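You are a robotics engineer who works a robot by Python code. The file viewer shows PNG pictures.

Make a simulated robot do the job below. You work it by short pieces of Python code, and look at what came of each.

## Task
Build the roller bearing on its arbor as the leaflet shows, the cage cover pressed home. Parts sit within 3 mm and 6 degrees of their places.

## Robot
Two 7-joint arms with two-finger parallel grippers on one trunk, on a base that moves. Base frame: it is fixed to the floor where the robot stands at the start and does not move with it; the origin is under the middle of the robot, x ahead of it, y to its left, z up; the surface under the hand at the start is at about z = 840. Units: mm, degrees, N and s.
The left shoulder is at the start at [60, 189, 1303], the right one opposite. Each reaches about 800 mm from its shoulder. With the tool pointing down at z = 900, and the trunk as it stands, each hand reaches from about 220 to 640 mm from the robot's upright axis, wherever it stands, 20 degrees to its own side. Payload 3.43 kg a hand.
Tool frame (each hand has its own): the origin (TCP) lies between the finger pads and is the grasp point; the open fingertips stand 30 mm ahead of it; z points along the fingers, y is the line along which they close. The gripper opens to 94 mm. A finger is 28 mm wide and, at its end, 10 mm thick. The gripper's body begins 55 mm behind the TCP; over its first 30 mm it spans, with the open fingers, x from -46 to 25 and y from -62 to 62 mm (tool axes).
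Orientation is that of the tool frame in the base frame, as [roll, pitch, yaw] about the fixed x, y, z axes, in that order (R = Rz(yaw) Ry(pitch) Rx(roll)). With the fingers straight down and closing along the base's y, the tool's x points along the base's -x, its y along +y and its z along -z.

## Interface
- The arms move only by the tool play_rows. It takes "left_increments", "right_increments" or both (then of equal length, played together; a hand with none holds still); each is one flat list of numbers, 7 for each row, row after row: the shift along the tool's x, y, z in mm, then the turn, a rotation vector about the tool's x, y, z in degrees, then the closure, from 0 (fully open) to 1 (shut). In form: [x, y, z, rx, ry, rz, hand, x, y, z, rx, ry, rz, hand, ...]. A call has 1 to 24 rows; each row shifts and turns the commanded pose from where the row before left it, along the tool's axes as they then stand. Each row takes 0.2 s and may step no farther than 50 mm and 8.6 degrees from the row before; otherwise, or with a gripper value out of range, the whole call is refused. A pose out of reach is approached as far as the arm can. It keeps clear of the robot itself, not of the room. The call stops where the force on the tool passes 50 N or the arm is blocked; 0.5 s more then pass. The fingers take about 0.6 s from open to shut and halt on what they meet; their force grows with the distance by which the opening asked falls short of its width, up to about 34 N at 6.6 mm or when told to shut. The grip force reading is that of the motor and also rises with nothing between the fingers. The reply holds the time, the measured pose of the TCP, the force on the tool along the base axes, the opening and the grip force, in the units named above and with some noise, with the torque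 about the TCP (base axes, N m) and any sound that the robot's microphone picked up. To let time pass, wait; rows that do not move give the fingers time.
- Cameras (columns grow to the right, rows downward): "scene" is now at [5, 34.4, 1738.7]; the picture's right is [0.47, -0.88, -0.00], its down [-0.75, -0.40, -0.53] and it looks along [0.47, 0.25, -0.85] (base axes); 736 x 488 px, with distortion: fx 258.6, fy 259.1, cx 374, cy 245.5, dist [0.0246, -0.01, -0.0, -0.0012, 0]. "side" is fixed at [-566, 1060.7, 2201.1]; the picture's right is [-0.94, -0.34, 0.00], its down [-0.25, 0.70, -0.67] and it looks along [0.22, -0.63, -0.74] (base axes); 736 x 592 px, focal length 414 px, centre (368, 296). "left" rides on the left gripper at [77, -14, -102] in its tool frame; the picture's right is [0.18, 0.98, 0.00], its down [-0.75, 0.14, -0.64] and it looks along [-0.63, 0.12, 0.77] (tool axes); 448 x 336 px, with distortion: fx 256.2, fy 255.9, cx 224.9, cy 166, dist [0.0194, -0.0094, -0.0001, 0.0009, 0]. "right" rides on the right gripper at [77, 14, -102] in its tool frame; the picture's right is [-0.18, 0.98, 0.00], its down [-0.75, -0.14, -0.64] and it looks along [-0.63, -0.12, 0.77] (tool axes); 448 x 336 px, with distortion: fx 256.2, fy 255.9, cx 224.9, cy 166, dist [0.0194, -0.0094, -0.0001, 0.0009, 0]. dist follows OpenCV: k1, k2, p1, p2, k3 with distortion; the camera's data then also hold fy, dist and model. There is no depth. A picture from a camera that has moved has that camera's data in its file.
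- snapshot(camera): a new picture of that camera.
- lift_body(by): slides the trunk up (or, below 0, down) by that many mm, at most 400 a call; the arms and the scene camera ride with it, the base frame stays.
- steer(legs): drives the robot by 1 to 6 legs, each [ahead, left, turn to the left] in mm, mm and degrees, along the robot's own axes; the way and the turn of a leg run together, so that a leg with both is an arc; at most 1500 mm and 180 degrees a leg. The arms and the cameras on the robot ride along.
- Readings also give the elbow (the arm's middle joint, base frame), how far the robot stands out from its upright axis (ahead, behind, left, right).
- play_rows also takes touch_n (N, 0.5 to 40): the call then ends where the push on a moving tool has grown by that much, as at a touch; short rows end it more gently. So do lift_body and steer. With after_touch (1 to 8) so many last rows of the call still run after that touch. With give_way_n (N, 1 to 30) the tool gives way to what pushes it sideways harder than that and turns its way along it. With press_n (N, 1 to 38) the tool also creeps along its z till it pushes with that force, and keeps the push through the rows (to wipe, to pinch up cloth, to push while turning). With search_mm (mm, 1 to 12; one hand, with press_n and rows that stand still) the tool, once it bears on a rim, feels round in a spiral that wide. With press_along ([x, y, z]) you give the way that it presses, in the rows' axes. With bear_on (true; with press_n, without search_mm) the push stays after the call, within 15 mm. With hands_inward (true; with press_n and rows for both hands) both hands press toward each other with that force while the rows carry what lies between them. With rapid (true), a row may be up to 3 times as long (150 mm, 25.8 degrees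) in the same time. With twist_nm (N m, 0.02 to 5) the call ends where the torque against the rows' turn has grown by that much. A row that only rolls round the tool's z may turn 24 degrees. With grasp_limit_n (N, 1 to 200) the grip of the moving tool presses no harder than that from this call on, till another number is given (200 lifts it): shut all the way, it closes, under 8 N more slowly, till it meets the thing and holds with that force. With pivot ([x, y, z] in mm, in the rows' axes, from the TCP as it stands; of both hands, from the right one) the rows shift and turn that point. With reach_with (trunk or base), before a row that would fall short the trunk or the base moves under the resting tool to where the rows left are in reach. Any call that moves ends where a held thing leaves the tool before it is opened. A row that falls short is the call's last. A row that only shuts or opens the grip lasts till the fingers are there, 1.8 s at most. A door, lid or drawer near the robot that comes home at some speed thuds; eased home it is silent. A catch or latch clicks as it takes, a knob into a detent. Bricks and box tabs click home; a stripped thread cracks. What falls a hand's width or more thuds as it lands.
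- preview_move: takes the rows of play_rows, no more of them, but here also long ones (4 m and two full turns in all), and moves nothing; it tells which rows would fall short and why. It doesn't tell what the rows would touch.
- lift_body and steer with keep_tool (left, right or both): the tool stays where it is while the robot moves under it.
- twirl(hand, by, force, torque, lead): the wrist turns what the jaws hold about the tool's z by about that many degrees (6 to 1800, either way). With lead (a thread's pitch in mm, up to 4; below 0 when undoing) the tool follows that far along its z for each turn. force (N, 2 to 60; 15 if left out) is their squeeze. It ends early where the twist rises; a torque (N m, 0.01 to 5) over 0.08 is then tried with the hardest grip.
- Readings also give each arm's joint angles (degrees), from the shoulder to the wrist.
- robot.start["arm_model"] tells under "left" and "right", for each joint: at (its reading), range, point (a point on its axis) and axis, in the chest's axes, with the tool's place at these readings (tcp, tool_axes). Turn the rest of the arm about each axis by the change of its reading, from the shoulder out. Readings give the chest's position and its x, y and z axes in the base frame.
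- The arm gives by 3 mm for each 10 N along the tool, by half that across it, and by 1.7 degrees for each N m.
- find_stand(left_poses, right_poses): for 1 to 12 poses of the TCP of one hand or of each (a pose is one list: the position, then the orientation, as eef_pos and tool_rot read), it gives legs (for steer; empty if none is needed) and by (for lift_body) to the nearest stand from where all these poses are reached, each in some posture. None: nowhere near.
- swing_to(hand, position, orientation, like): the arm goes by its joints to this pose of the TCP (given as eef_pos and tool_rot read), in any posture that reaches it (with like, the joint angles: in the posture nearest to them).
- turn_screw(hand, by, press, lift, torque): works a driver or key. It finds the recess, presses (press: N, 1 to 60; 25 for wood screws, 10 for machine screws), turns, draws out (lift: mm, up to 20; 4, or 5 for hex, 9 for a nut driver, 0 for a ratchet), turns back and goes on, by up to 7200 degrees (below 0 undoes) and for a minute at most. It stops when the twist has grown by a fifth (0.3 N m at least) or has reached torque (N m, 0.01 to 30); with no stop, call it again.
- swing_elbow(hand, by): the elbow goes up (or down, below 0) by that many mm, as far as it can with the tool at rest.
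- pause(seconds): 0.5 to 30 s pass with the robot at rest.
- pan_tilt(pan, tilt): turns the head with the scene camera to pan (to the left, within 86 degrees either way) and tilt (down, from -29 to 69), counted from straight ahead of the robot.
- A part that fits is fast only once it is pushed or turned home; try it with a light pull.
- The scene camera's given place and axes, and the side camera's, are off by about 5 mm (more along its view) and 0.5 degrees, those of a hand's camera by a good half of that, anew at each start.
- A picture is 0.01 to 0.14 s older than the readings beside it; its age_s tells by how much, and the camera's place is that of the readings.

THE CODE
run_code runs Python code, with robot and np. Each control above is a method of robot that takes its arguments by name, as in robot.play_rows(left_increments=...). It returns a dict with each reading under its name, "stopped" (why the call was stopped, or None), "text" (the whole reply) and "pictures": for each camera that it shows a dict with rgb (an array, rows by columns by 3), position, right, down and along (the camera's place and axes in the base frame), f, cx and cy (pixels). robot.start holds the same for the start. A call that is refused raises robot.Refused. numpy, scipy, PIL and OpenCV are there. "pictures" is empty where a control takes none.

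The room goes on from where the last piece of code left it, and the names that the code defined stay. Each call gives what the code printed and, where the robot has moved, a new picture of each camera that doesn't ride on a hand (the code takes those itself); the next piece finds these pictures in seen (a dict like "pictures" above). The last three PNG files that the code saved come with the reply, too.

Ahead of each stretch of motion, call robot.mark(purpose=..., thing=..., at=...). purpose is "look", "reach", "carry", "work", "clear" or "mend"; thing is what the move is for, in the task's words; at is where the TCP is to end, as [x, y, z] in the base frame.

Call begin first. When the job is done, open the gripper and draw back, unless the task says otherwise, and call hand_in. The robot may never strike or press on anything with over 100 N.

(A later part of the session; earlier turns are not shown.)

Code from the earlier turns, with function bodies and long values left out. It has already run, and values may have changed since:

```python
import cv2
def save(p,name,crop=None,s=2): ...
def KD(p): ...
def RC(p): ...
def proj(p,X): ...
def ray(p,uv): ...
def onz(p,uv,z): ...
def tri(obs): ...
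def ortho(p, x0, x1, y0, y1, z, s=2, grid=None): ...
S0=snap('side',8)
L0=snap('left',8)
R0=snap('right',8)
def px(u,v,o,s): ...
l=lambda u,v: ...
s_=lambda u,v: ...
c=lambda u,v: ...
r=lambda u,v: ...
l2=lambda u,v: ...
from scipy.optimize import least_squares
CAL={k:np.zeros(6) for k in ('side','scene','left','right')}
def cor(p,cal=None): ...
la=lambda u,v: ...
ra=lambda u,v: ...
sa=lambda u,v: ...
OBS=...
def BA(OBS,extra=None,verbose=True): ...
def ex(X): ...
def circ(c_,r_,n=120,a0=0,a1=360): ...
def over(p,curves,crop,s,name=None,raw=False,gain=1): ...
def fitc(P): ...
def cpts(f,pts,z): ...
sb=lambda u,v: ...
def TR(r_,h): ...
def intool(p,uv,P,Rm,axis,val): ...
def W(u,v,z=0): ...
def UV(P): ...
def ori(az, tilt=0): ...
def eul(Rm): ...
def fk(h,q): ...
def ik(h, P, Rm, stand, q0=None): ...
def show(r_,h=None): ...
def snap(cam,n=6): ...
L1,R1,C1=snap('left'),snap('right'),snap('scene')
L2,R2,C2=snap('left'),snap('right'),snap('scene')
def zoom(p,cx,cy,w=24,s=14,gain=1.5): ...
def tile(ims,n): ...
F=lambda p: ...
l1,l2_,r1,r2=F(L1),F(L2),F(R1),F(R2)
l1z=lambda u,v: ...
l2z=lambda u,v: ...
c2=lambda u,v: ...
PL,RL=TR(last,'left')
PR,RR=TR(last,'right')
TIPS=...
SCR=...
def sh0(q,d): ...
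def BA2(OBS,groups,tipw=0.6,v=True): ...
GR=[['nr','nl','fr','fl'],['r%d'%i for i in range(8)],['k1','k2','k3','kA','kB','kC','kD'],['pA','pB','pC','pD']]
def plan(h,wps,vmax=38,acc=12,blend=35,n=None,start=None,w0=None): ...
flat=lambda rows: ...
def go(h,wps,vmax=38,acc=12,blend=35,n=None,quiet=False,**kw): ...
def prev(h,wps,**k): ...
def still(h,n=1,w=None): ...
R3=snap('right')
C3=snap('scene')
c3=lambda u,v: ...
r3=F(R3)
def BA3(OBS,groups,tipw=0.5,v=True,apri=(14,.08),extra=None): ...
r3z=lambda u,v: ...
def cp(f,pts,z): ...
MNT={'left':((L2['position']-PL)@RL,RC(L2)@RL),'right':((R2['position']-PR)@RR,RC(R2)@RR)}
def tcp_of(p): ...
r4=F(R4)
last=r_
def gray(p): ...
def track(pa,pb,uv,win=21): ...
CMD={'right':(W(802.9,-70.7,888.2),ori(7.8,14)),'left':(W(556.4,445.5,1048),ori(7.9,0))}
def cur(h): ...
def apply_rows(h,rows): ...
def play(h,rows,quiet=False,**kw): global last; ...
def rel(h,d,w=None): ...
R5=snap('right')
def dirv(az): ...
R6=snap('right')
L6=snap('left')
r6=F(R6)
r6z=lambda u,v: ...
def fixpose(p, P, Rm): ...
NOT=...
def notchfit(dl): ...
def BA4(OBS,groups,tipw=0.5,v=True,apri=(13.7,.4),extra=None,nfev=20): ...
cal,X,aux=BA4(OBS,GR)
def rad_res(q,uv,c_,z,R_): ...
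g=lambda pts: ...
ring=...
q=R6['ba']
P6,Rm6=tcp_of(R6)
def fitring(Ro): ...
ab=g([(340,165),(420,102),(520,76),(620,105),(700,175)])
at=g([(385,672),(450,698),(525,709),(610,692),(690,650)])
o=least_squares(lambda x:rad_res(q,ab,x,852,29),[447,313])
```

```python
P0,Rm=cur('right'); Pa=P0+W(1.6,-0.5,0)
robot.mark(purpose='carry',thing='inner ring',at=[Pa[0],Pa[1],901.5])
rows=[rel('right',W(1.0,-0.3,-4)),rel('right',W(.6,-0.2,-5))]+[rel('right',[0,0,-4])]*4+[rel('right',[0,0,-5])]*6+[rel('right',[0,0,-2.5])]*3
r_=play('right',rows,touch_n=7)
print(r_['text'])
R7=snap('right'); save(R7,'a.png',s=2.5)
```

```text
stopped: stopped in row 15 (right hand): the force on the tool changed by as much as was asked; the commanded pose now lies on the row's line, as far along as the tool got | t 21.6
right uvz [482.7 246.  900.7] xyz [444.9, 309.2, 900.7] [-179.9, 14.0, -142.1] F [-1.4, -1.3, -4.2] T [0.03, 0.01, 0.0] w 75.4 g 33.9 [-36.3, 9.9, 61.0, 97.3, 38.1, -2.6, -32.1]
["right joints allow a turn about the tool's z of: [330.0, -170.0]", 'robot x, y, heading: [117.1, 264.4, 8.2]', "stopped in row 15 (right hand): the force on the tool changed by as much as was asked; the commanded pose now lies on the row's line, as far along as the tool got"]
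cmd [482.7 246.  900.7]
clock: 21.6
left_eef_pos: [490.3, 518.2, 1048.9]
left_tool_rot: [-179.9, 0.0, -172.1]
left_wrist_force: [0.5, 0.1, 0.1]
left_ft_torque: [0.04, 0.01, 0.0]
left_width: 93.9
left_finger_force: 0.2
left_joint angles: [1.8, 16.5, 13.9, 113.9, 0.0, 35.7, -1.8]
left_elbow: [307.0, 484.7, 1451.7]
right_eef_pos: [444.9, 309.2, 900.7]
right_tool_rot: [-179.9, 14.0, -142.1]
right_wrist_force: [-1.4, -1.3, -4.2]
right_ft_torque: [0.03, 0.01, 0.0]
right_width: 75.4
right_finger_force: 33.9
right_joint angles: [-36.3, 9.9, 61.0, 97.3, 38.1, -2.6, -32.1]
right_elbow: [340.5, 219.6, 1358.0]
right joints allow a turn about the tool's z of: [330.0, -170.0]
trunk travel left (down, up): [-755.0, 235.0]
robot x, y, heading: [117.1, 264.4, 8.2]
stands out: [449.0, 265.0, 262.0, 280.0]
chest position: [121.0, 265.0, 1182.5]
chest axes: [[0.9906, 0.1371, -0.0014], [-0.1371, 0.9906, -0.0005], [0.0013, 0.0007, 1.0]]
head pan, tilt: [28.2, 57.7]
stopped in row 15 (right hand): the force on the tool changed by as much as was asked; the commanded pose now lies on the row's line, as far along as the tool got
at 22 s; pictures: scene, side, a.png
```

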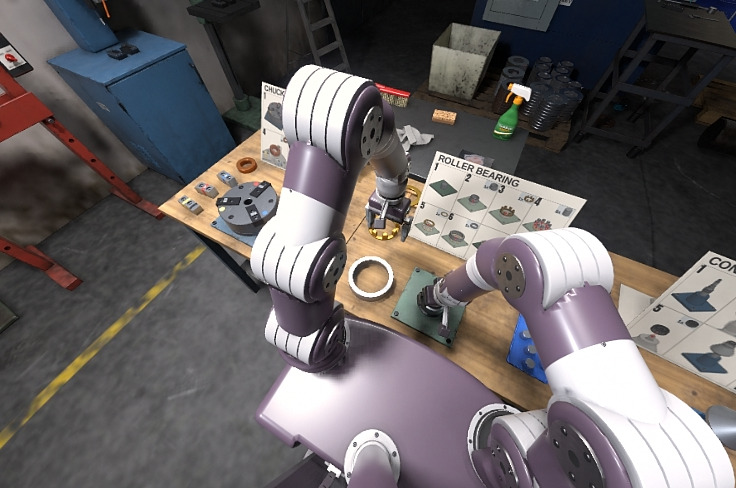

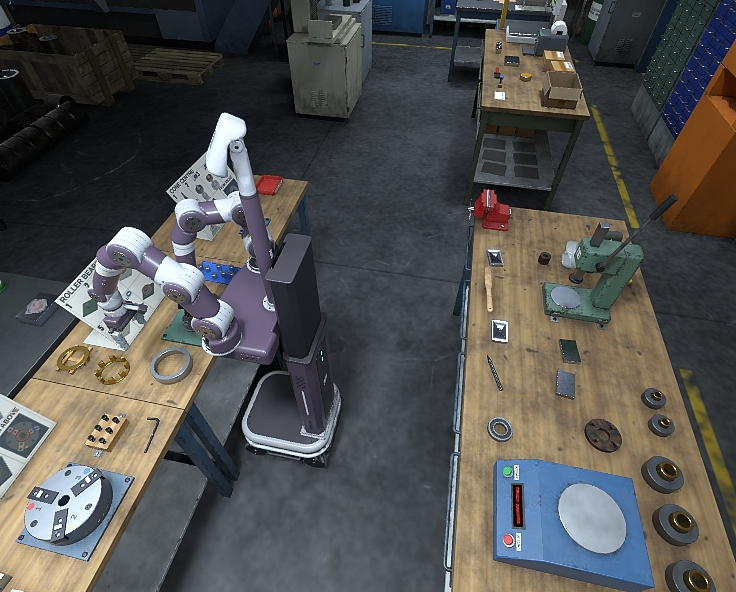

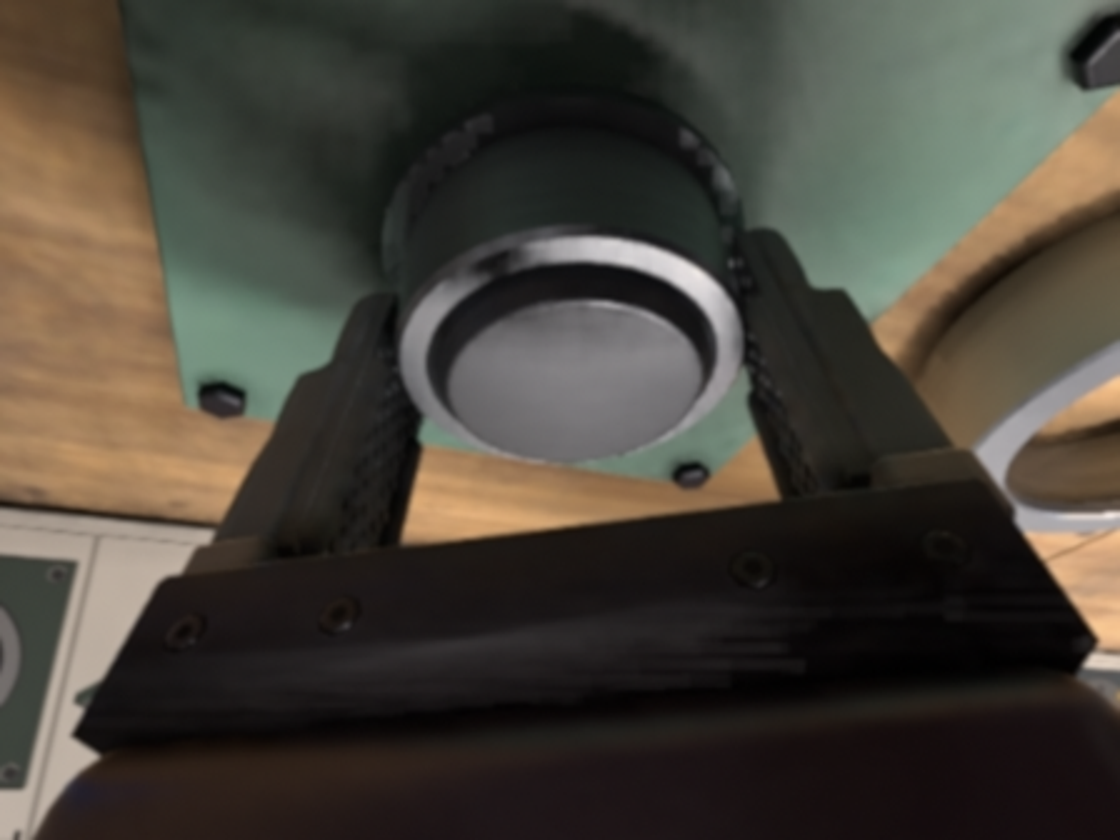

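```python
CMD['right']=(W(483.0,247.0,901.0),ori(38,14))
A0=X['ltl']; ex_=X['ltr']-X['ltl']; ey_=X['lf']-X['ltr']
def leaf(p,a0,a1,b0,b1,n=700):
    a,b=np.meshgrid(np.linspace(a0,a1,n),np.linspace(b0,b1,int(n*(b1-b0)*np.linalg.norm(ey_)/((a1-a0)*np.linalg.norm(ex_)))))
    uv=proj(p.get('ba',None) or cor(p),A0+a[...,None]*ex_+b[...,None]*ey_).astype(np.float32)
    im=cv2.remap(p['rgb'],uv[...,0],uv[...,1],cv2.INTER_CUBIC).astype(float); im=(im-np.percentile(im,1))/(np.percentile(im,99)-np.percentile(im,1)); return (np.clip(im,0,1)*255).astype(np.uint8)
save(tile([leaf(L1,.02,.27,.65,.97,600),leaf(L2,.02,.27,.65,.97,600),leaf(C3,.5,.75,.2,.52,600),leaf(C3,.74,.99,.2,.52,600)],2),'a.png',s=1)
save(np.hstack([ortho(L2['ba'],545,675,535,665,z,5) for z in (844,871.4)]),'b.png',s=1)
```

```text
at 22 s; pictures: a.png, b.png
```

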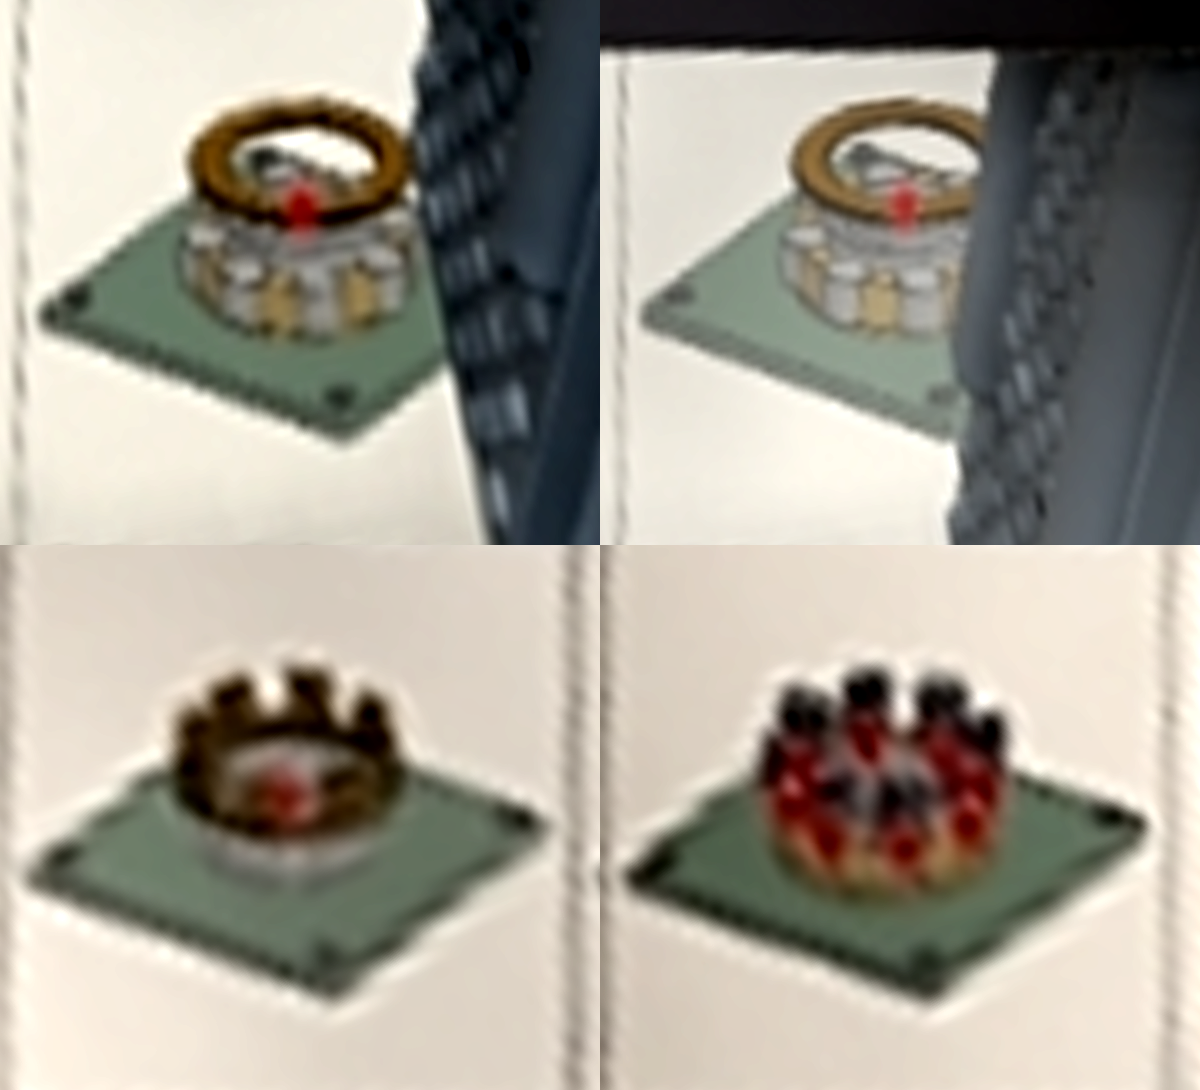

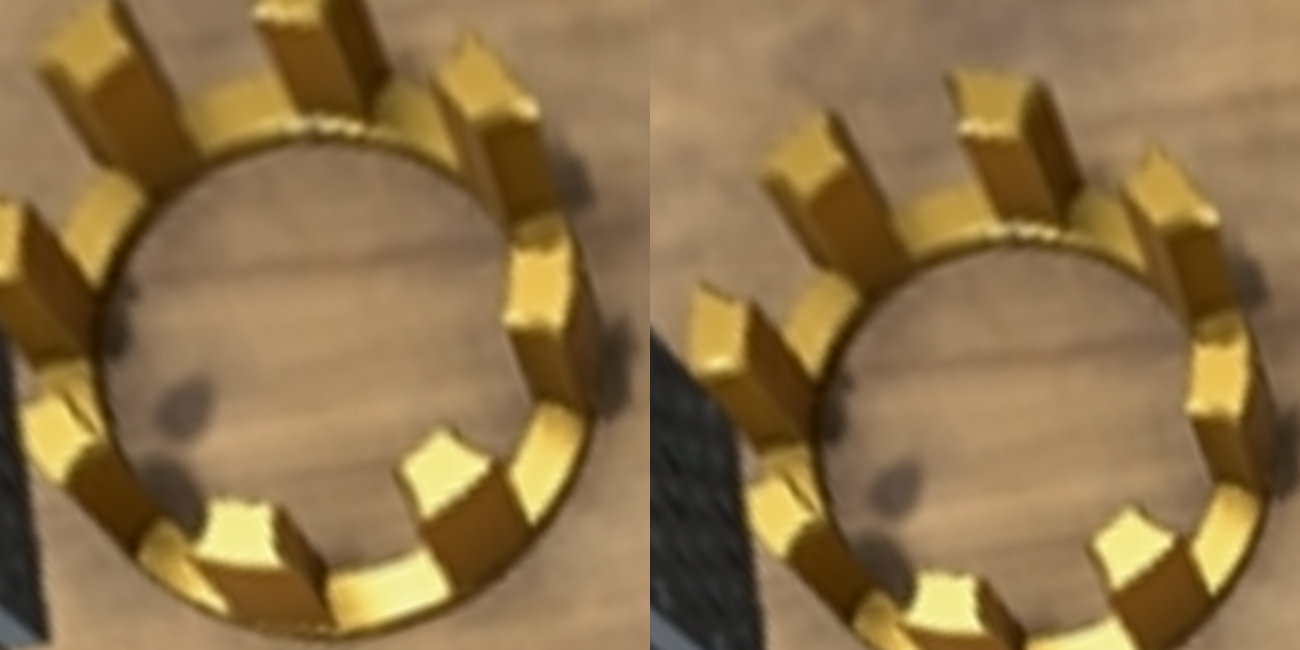

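```python
q=L2['ba']; g=lambda pts:[l2z(*a)[1] for a in pts]
bo=g([(585,158),(660,150),(738,158),(345,295),(440,210),(868,225),(932,310),(548,708),(600,713),(660,706),(770,675),(845,635),(430,670)])
bi=g([(592,220),(660,216),(722,222),(385,330),(450,275),(885,335),(545,665),(600,665),(655,660),(745,635),(830,590)])
bb=g([(480,165),(560,140),(650,133),(750,145),(840,190)]); bib=g([(400,575),(500,635),(600,650),(700,635),(800,580)])
pc=g([(530,298),(810,298),(955,460),(915,655),(730,780),(494,774),(330,648),(340,445)])
for z in (842,844,846): print(z,[ (UV(a[0]).tolist(),a[1],a[2]) for a in (fitc(onz(q,bo,z)),fitc(onz(q,bi,z)))])
print('bottom',[(UV(a[0]).tolist(),a[1]) for a in (fitc(onz(q,bb,839.5)),fitc(onz(q,bib,839.5)))])
for z in (868,871,874,877):
    Pp=onz(q,pc,z); a=fitc(Pp); an=np.degrees(np.arctan2(Pp[:,1]-a[0][1],Pp[:,0]-a[0][0]))-7.8; print(z,UV(a[0]),a[1:],(an%45).round(1))
Pp=onz(q,pc,872); cc=fitc(Pp)[0]
for pts in ([(470,292),(578,252),(585,315),(515,338)],[(775,255),(866,296),(815,342),(756,315)],[(440,778),(478,742),(545,762),(530,806)],[(682,765),(748,748),(785,775),(688,810)]):
    d=onz(q,g(pts),872)[:,:2]-cc; print(np.linalg.norm(d,axis=1).round(1),((np.degrees(np.arctan2(d[:,1],d[:,0]))-7.8)%45).round(1))
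cvo=[l1z(*a)[1] for a in [(133,915),(170,835),(250,782),(345,768),(450,795),(520,865),(533,930),(490,1015),(410,1058),(320,1067),(220,1040),(155,985)]]
cvi=[l1z(*a)[1] for a in [(197,915),(230,852),(300,825),(370,824),(440,855),(474,920),(440,990),(340,1030),(260,1015)]]
cso=[sb(*a)[1] for a in [(145,330),(200,225),(300,155),(420,127),(510,160),(528,215),(470,310),(360,385),(260,415),(170,388)]]
for z in (850,855,860,865): print('cover',z,[(UV(a[0]).tolist(),float(a[1])) for a in (fitc(onz(L1['ba'],cvo,z)),fitc(onz(L1['ba'],cvi,z)),fitc(onz(S0['ba'],cso,z)))])
lo=[l(*a)[1] for a in [(1160,95),(1000,152),(860,285),(799,430),(850,540),(950,568),(1100,520)]]; li=[l(*a)[1] for a in [(1140,152),(1000,200),(880,320),(847,420),(900,513),(1000,525),(1140,455)]]
l2o=[l2_(*a)[1] for a in [(455,5),(500,65),(560,100),(625,112),(700,92),(760,48),(795,3)]]; l2i=[l2_(*a)[1] for a in [(500,3),(550,52),(620,74),(690,55),(748,3)]]
r6o=[r6(*a)[1] for a in [(1115,142),(1020,190),(935,265),(892,350),(925,400),(1000,411),(1110,395)]]
for z in (874,878,882): print('outer',z,[(UV(a[0]).tolist(),float(a[1])) for a in (fitc(onz(L0['ba'],lo,z)),fitc(onz(L0['ba'],li,z)),fitc(onz(L2['ba'],l2o,z)),fitc(onz(L2['ba'],l2i,z)),fitc(onz(R6['ba'],r6o,z)))])
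print(fitc(onz(L0['ba'],[l(*a)[1] for a in [(1090,66),(950,108),(820,230),(752,370),(770,455)]],839.5)))
print('roller',fitc(onz(R2['ba'],[r2(*a)[1] for a in [(48,318),(72,301),(103,314),(113,335),(92,352),(60,340)]],868)))
```

```text
842 [([682.6, 514.7], np.float64(55.88), np.float64(0.55)), ([682.3, 514.9], np.float64(45.73), np.float64(0.72))]
844 [([681.3, 514.2], np.float64(55.52), np.float64(0.54)), ([681.0, 514.3], np.float64(45.43), np.float64(0.72))]
846 [([679.9, 513.6], np.float64(55.16), np.float64(0.54)), ([679.6, 513.8], np.float64(45.14), np.float64(0.71))]
bottom [([679.0, 512.7], np.float64(54.26)), ([681.5, 513.5], np.float64(44.85))]
868 [683.4 514.5] (np.float64(51.17), np.float64(0.45)) [32.3 31.2 32.4 32.6 33.2 31.9 31.5 30.5]
871 [681.1 513.6] (np.float64(50.63), np.float64(0.45)) [32.3 31.2 32.3 32.5 33.2 31.9 31.5 30.5]
874 [678.9 512.8] (np.float64(50.1), np.float64(0.44)) [32.4 31.3 32.3 32.5 33.1 31.8 31.5 30.6]
877 [676.7 511.9] (np.float64(49.56), np.float64(0.44)) [32.3 31.3 32.4 32.5 33.1 31.8 31.5 30.5]
[54.8 55.4 45.1 44.9] [40.2 23.3 24.2 37.6]
[55.7 55.1 45.3 45.9] [39.6 23.9 25.5 38.1]
[55.  44.8 44.6 54.9] [23.7 24.7 40.4 41.2]
[45.2 45.5 54.3 55.8] [25.  39.3 42.5 24.3]
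cover 850 [([863.8, 499.0], 56.92), ([864.5, 498.8], 39.88), ([864.8, 493.1], 54.11)]
cover 855 [([859.2, 498.2], 56.24), ([859.9, 498.0], 39.41), ([860.1, 495.4], 53.91)]
cover 860 [([854.6, 497.3], 55.57), ([855.3, 497.2], 38.94), ([855.4, 497.7], 53.7)]
cover 865 [([850.1, 496.5], 54.9), ([850.7, 496.4], 38.46), ([850.5, 500.1], 53.5)]
outer 874 [([470.7, 455.6], 71.31), ([470.3, 454.9], 56.99), ([469.9, 453.7], 72.01), ([471.5, 453.9], 56.45), ([470.0, 461.6], 74.63)]
outer 878 [([469.4, 452.5], 70.6), ([469.0, 451.7], 56.42), ([470.0, 453.4], 70.98), ([471.5, 453.5], 55.64), ([468.1, 455.6], 72.86)]
outer 882 [([468.1, 449.3], 69.88), ([467.7, 448.6], 55.85), ([470.0, 453.0], 69.96), ([471.6, 453.2], 54.84), ([466.1, 449.7], 71.1)]
(array([403.3, 515.3]), np.float64(72.08), np.float64(0.84))
roller (array([523. ,  52.7]), np.float64(12.54), np.float64(0.57))
at 22 s; pictures: none, as the robot has not moved
```

```python
P0,Rm=cur('right')
wps=[(P0+[0,0,50],ori(38,12),88),(W(462,120,965),ori(30,4),60),(W(451.4,-40,935),ori(22.8,0),36)]
rows,_=plan('right',wps,w0=88,blend=40); rows=still('right',2,88)+rows
print(len(rows),robot.preview_move(right_increments=flat(rows))['text'])
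CG=W(681,513.7); azc=7.8-13
wl=[(CG-31*dirv(azc)+[0,0,925],ori(azc))]
prev('left',wl)
robot.mark(purpose='clear',thing='inner ring',at=list(wps[-1][0]))
r_=play('right',rows)
robot.mark(purpose='reach',thing='cage',at=list(CG-31*dirv(azc)+[0,0,877]))
r_=go('left',wl)
R8=snap('right'); L8=snap('left'); C8=snap('scene'); R8['cmd']=cur('right'); L8['cmd']=cur('left')
save(R8,'a.png',s=2.5); save(L8,'b.png',s=2.5); save(C8,'c.png',(380,240,520,360),8)
```

```text
14 every row is in reach
8 rows every row is in reach
stopped: None | t 25.6
right uvz [449.2 -41.8 935.4] xyz [450.7, 19.5, 935.4] [180.0, 0.3, -157.3] F [-0.6, 0.6, 0.0] T [0.03, -0.02, 0.0] w 36.4 g 0.1 [22.8, 30.7, 12.4, 136.2, 12.1, 0.6, -49.9]
["right joints allow a turn about the tool's z of: [360.0, -290.0]", 'robot x, y, heading: [117.1, 264.4, 8.2]']
cmd [451.4 -40.  935. ]
stopped: None | t 27.7
left uvz [649.5 520.3 926.9] xyz [572.9, 603.6, 926.9] [-179.7, -0.2, 174.7] F [0.1, 0.4, -0.1] T [0.01, 0.01, 0.0] w 93.9 g 0.1 [11.3, 45.8, 14.1, 87.6, 0.3, 32.6, -24.6]
["left joints allow a turn about the tool's z of: [140.0, -190.0]", 'robot x, y, heading: [117.1, 264.4, 8.2]']
cmd [650.8 520.7 925. ]
at 28 s; pictures: scene, side, a.png, b.png, c.png
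```

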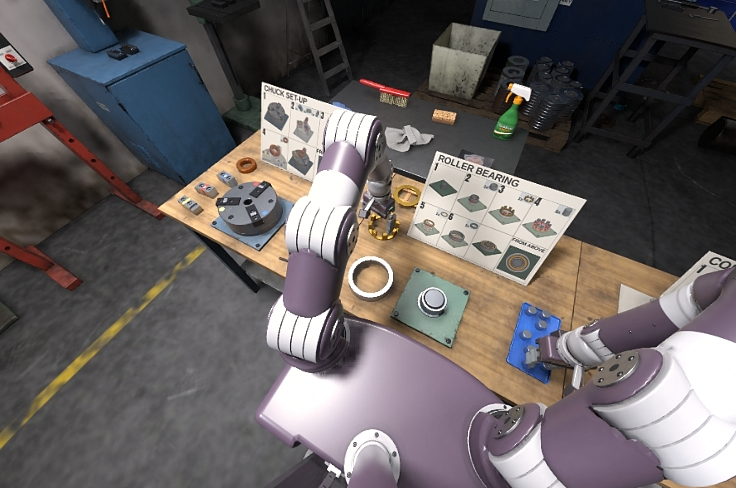

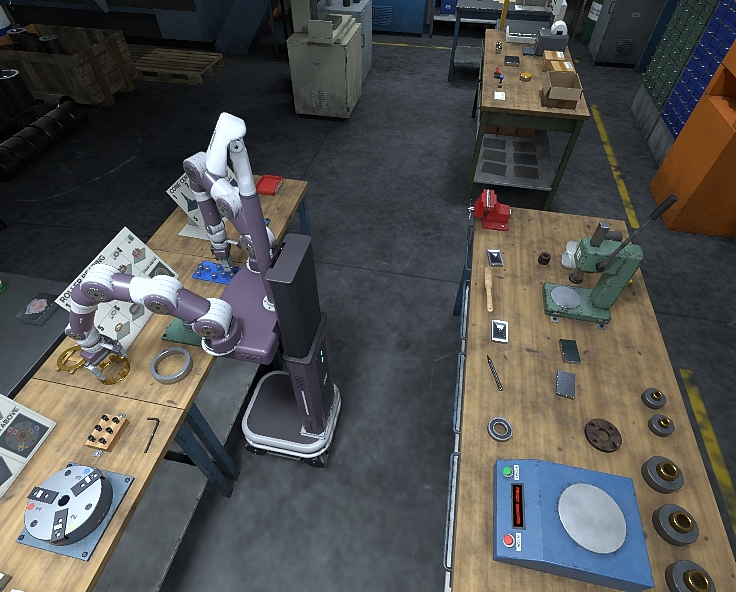

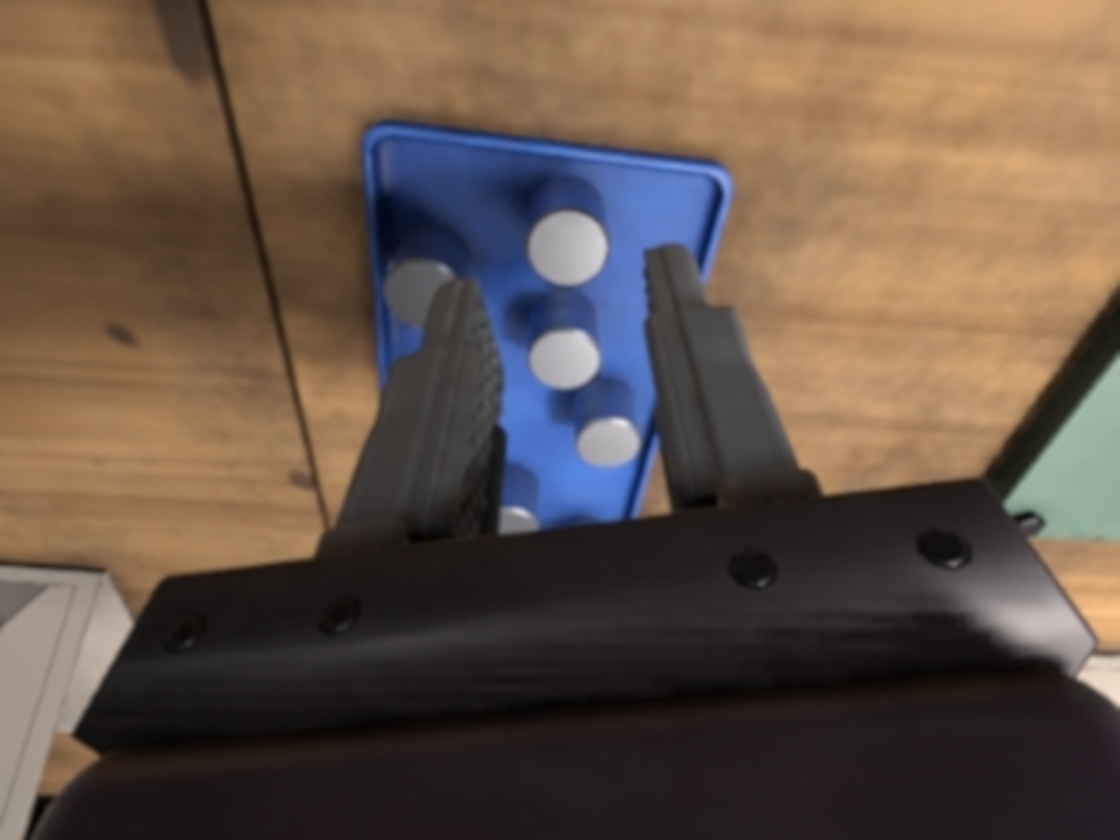

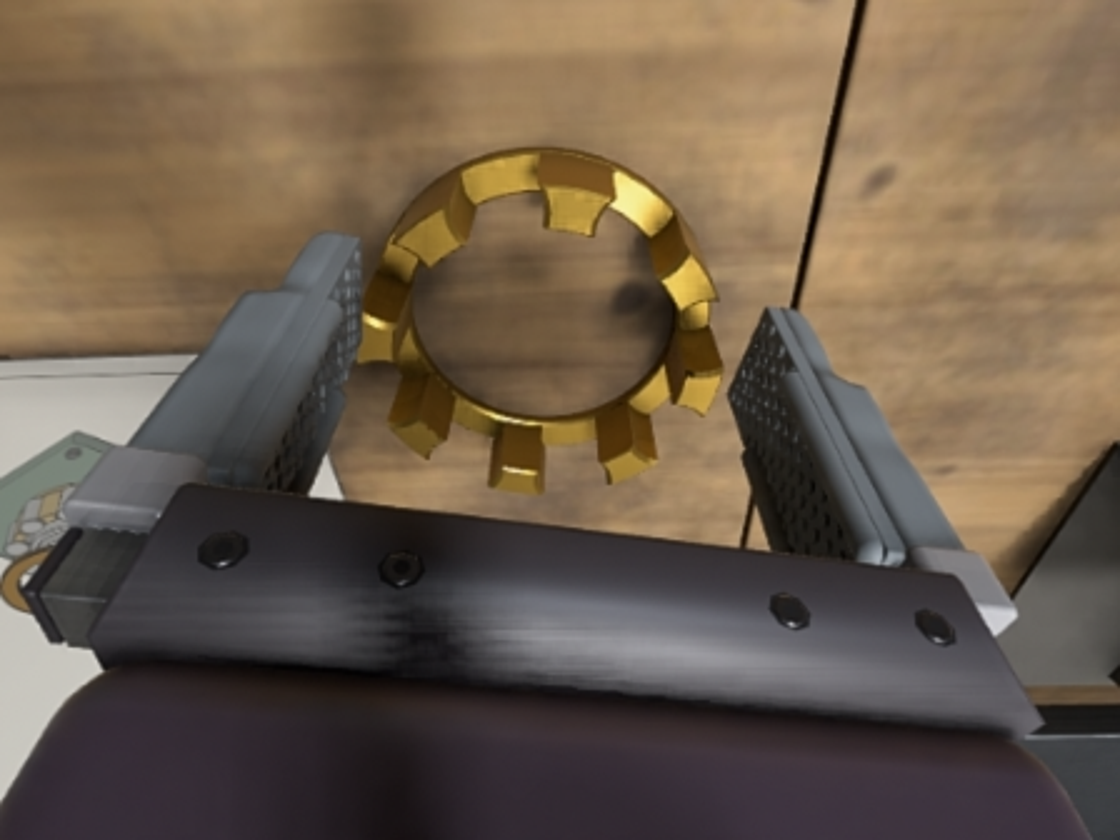

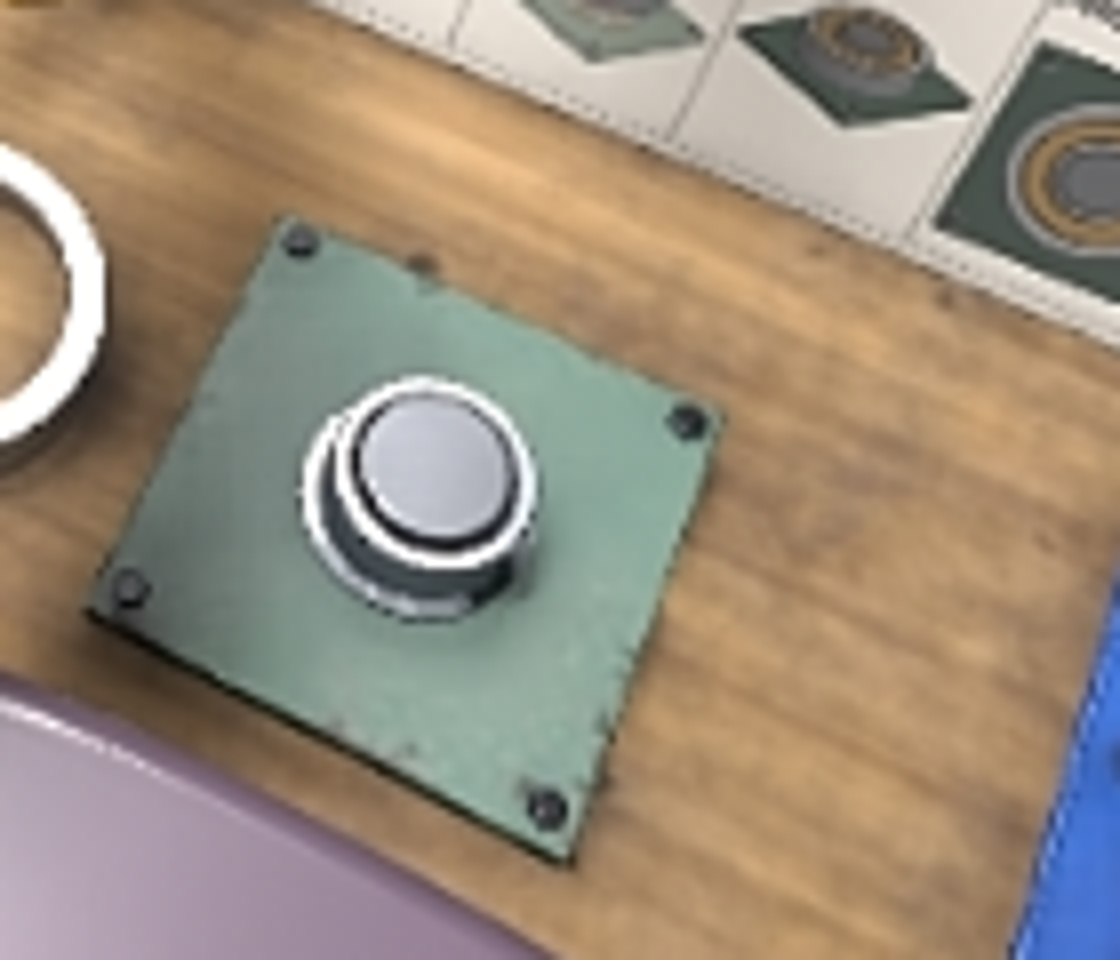

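```python
save(over(L8,[],(135,50,300,205),7.5,gain=1.3),'a.png',s=1)
save(over(R8,[],(140,55,310,225),7,gain=1.5),'b.png',s=1)
print(UV(tcp_of(L8)[0]),UV(tcp_of(R8)[0]),eul(tcp_of(L8)[1]),eul(tcp_of(R8)[1]),last['right_eef_pos'])
```

```text
[651.4 522.4 924.4] [450.5 -39.  936. ] [np.float64(-179.74745797360822), np.float64(-0.13410802079997663), np.float64(174.90192515047474)] [np.float64(-179.93463842667768), np.float64(0.007338748960255653), np.float64(-157.24065174870358)] [450.7, 20.9, 936.9]
at 28 s; pictures: a.png, b.png
```

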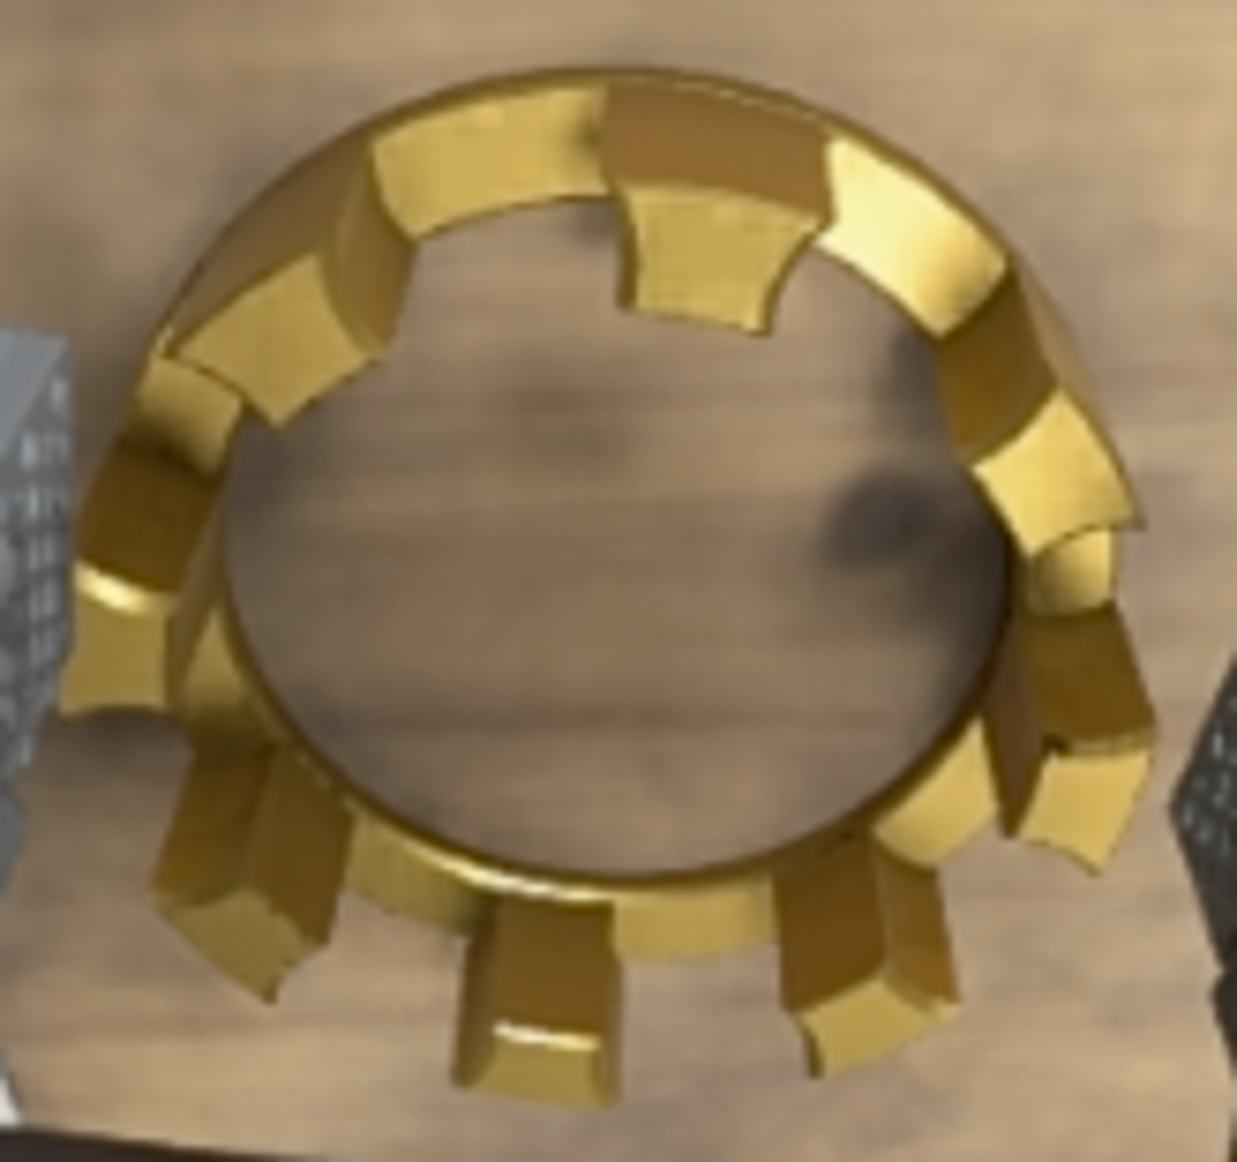

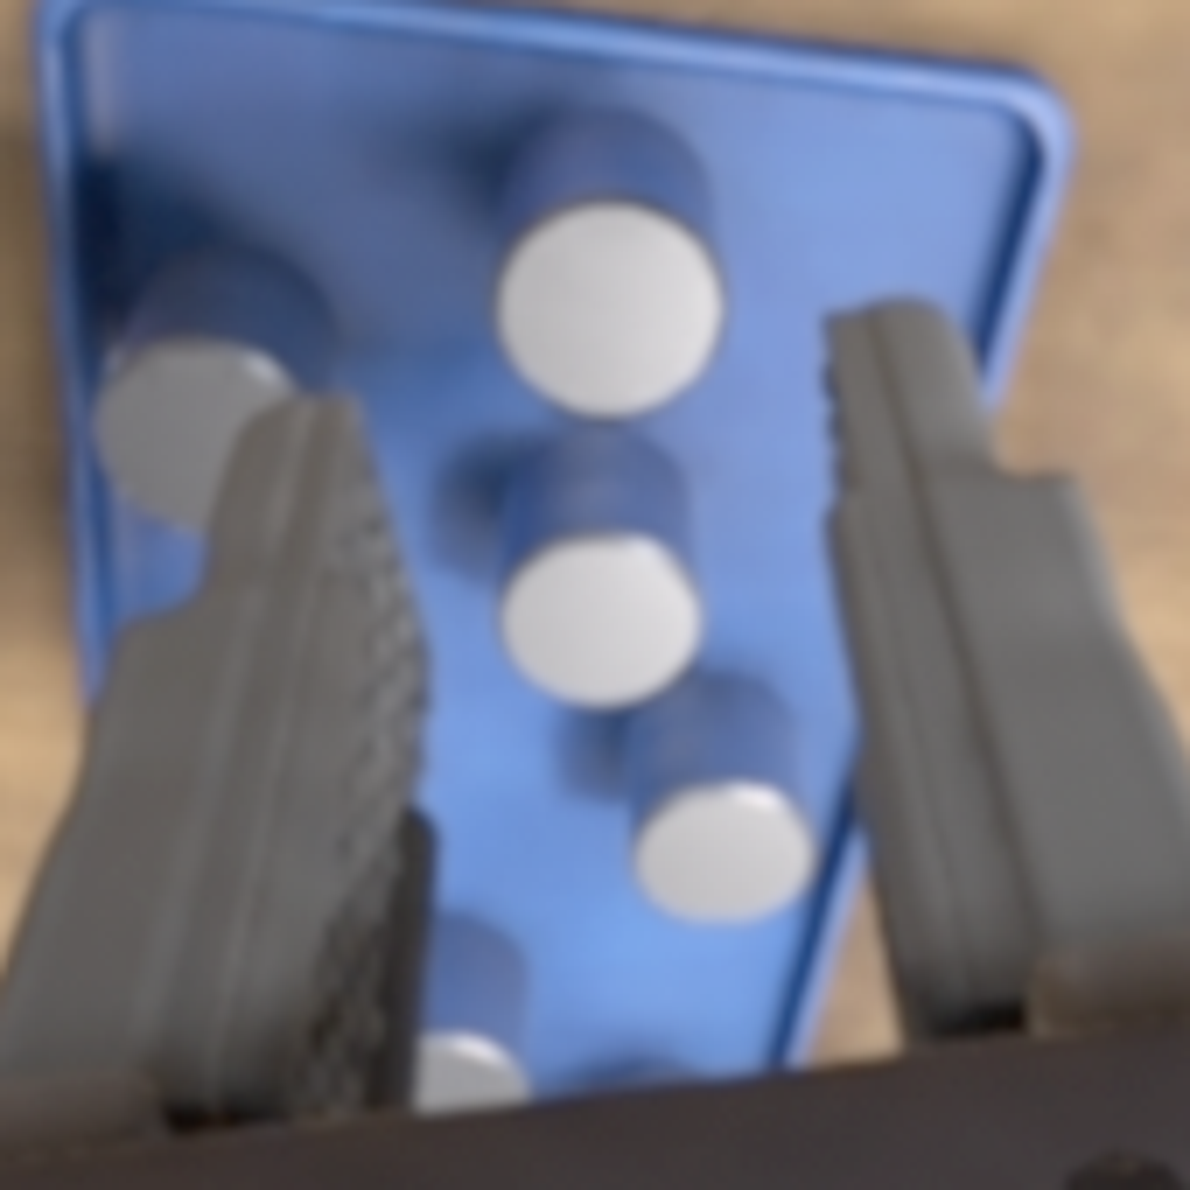

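```python
print(last['right_width'])
l8z=lambda u,v:(L8,px(u,v,(135,50),7.5)); r8z=lambda u,v:(R8,px(u,v,(140,55),7)); l8=F(L8); r8=F(R8)
wR=last['right_width']
TIPS+=[(R2,PR,RR,(1,-1),r8z(358,396)[1],wR),(R2,PR,RR,(1,1),r8z(823,317)[1],wR)]
OBS['r0'].append(r8z(609,309)); OBS['r1'].append(r8z(601,621)); OBS['r4'].append(r8z(723,854)); OBS['k1'].append(r8(122,335)); OBS['k2'].append(r8(303,480))
OBS['pA'].append(l8z(288,335)); OBS['pB'].append(l8z(708,258)); OBS['pC'].append(l8z(541,1072)); OBS['pD'].append(l8z(868,1028))
cal,X,aux=BA4(OBS,GR); CAL.update(cal)
for p,P,Rm in((L2,PL,RL),(R2,PR,RR)): print(((cor(p)['position']-P)@Rm).round(2))
# cage corners: (post index, outer?, side, top?) ; post 0 = nearest the robot, index grows counter-clockwise seen from above
def cagefit(q,obs,zb=None,fix=None):
    def pts(x):
        cx,cy,z0,ph,Ro,Ri,ao,ai,hb,ht=x; o=[]
        for k,outer,s,top,uv in obs:
            a=np.radians(ph+45*k+s*(ao if outer else ai)); r_=Ro if outer else Ri; o.append([cx+r_*np.cos(a),cy+r_*np.sin(a),z0+(ht if top else hb)])
        return np.array(o)
    return pts
CO=[(0,1,1,1,(617,183)),(0,1,-1,1,(820,220)),(0,0,1,1,(628,305)),(0,0,-1,1,(767,332)),
    (1,1,1,1,(170,355)),(1,1,-1,1,(322,252)),(1,0,1,1,(277,428)),(1,0,-1,1,(378,355)),
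    (-1,1,1,1,(1062,390)),(-1,1,-1,1,(1140,525)),(-1,0,1,1,(972,468)),(-1,0,-1,1,(1030,558)),
    (2,1,1,1,(58,714)),(2,0,1,1,(170,708)),(2,1,-1,1,(76,565)),(-2,1,1,1,(1155,735)),(-2,1,-1,1,(1100,872)),(-2,0,-1,1,(1012,836)),
    (3,1,1,1,(272,1001)),(3,1,-1,1,(157,898)),(-3,1,1,1,(960,1005)),(-3,1,-1,1,(818,1078)),(4,1,1,1,(616,1106)),(4,1,-1,1,(456,1086)),
    (0,1,1,0,(605,86)),(0,1,-1,0,(830,138)),(1,1,-1,0,(372,148)),(1,0,-1,0,(415,238)),(-1,1,1,0,(1007,262)),(-1,0,1,0,(942,335)),(-2,1,1,0,(1112,603)),(-3,1,1,0,(935,866)),(-3,0,1,0,(873,830)),(-3,0,-1,0,(772,878)),(4,0,1,0,(613,902))]
CO=[(a,b,c_,d,l8z(*e)[1]) for a,b,c_,d,e in CO]
q=L8['ba']; pts=cagefit(q,CO); uv=np.array([o[4] for o in CO])
ob=[l8z(*a)[1] for a in [(300,166),(450,92),(620,66),(780,98),(900,160)]]; ib=[l8z(*a)[1] for a in [(228,560),(280,705),(420,825),(620,873),(800,835),(950,715),(1005,570)]]
f=lambda x:np.r_[(proj(q,pts(x))-uv).ravel(),(x[2]-X['kA'][2])*5,rad_res(q,ob,x,x[2]+.3,x[4]),rad_res(q,ib,x,x[2]+.3,x[5])]
o=least_squares(f,[605,601,839,175,55,45,8,7,4,32]); CAGE=o.x; print(UV(o.x[:3]),o.x[3:].round(2),np.std(o.fun).round(2),np.abs(o.fun).max().round(1))
P8=tcp_of(L8)[0]+q['position']-cor(L8)['position']; print('tcp',UV(P8),'cmd',UV(cur('left')[0]))
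```

```text
36.4
left 16 rms 0.23 max kD 0.7 [ 0.43  0.4  -1.18 -0.01  0.02  0.  ]
scene 13 rms 0.19 max arb 0.5 [ 0.17 -0.09 -0.29  0.01  0.03  0.02]
scene 19 rms 0.26 max r0 0.6 [-0.05  0.16  0.43 -0.02  0.   -0.03]
right 11 rms 0.24 max k3 0.6 [-0.12  0.21  0.28  0.    0.   -0.  ]
right 14 rms 0.22 max lfl 0.5 [ 0.3   0.43 -0.07 -0.01 -0.04  0.04]
right 6 rms 0.18 max k3 0.3 [ 0.47  0.1   1.12  0.    0.07 -0.01]
right 3 rms 0.08 max kA 0.1 [-0.26 -0.18  0.45  0.   -0.03 -0.  ]
left 11 rms 0.22 max kD 0.5 [ 1.05  0.75 -0.24 -0.02  0.05  0.  ]
left 11 rms 0.28 max pA 0.9 [-0.69 -0.32  0.21 -0.01 -0.04  0.01]
scene 3 rms 0.52 max lfl 0.7 [-0.09  0.02 -0.13  0.01 -0.02 -0.  ]
right 5 rms 0.12 max r1 0.2 [-0.38  0.09  0.28 -0.02 -0.   -0.04]
right 2 rms 0.07 max kE 0.1 [ 0.64 -0.5  -0.87  0.02  0.    0.02]
left 4 rms 0.29 max pA 0.6 [-0.45 -0.14 -0.23  0.02 -0.   -0.03]
right 1 rms 0.04 max kE 0.0 [-1.04 -0.5  -0.22  0.01 -0.01 -0.01]
side 21 rms 0.2 max k2 0.6 
[[-0.0, 0.2], [0.1, -1.2], [-0.0, 0.0], [-0.1, 0.4], [-0.3, 0.5], [0.5, 0.7], [0.1, 0.1], [-0.3, -0.4], [-0.1, -0.3], [0.0, -0.3], [0.0, 0.1], [0.0, -0.0], [0.0, 0.0], [-0.1, -0.0], [-0.1, -0.2], [-0.0, -0.6], [0.0, 0.2], [0.1, 0.4], [0.1, 0.1], [0.2, 0.1], [-0.0, 0.2], [-0.2, -0.4]]
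d [-0.44 -0.09  0.04] [ 13.81  29.94  47.94  24.05 -64.05  39.91  21.9   12.65  10.22   5.54]
side [ 1.12  1.38  3.96 -0.39  0.27 -0.09]
scene [ 0.66  1.88 -0.14  0.06  0.38 -0.24]
left [ 0.86 -1.1  -4.18  0.02  0.28  0.12]
right [-1.29  0.39 -1.5  -0.07  0.2  -0.13]
{'nr': [405.6, 167.9, 856.6], 'nl': [405.1, 331.7, 856.6], 'fr': [568.8, 168.0, 856.6], 'fl': [569.3, 331.4, 856.6], 'arb': [486.5, 250.1, 896.0], 'r0': [451.3, -39.8, 867.9], 'r1': [489.8, -37.5, 868.0], 'r2': [470.0, -81.6, 867.9], 'r3': [528.8, -75.5, 867.8], 'r4': [525.2, -18.7, 867.9], 'r5': [574.4, -52.8, 867.8], 'r6': [603.2, -18.9, 867.8], 'r7': [611.3, -56.9, 867.8], 'k1': [513.2, -198.8, 838.6], 'k2': [585.8, -146.7, 838.5], 'k3': [675.8, -188.1, 838.7], 'lf': [694.0, 1.9, 840.4], 'kA': [586.2, 584.6, 838.6], 'kB': [676.1, 543.4, 838.6], 'kC': [804.1, 445.0, 838.6], 'kD': [593.0, 283.8, 838.6], 'lfl': [689.2, 423.0, 844.9], 'wash': [547.7, 669.5, 843.4], 'pA': [638.8, 488.1, 869.0], 'pB': [632.6, 526.0, 869.1], 'pC': [731.8, 503.0, 869.1], 'pD': [725.8, 542.0, 869.1], 'ltr': [840.0, 3.3, 1102.9], 'ltl': [836.6, 426.3, 1104.3], 'kE': [761.4, -54.6, 838.6]}
[  82.35  -15.64 -106.  ]
[  79.68   12.72 -103.19]
[681.3 514.7 838.6] [174.75  55.44  45.     9.66   8.1    6.02  31.43] 0.72 2.3
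tcp [651.1 521.9 924.5] cmd [650.8 520.7 925. ]
at 28 s; pictures: none, as the robot has not moved
```

```python
robot.mark(purpose='reach',thing='cage',at=list(CG-31*dirv(azc)+[0,0,878]))
r_=play('left',[rel('left',[0,0,-47/10])]*10,touch_n=5)
if not r_['stopped']:
    L9=snap('left')
    r_=play('left',still('left',2,76))
L10=snap('left'); save(L10,'a.png',s=2.5)
```

```text
stopped: None | t 30.8
left uvz [648.9 520.8 879.6] xyz [572.2, 604.0, 879.6] [-179.8, -0.1, 174.7] F [-0.5, 0.3, 0.6] T [-0.02, 0.01, 0.02] w 93.9 g 0.0 [11.2, 51.8, 16.0, 84.3, 0.2, 27.9, -24.4]
["left joints allow a turn about the tool's z of: [140.0, -190.0]", 'robot x, y, heading: [117.1, 264.4, 8.2]']
cmd [650.8 520.7 878. ]
stopped: None | t 31.7
left uvz [648.4 520.6 879.6] xyz [571.7, 603.8, 879.6] [-179.8, -0.2, 174.7] F [-0.1, -0.62, 0.54] T [0.16, 0.21, -0.01] w 92.1 g 34.3 [11.2, 51.8, 16.0, 84.3, 0.1, 28.0, -24.4]
["left joints allow a turn about the tool's z of: [140.0, -190.0]", 'robot x, y, heading: [117.1, 264.4, 8.2]']
cmd [650.8 520.7 878. ]
at 32 s; pictures: scene, side, a.png
```

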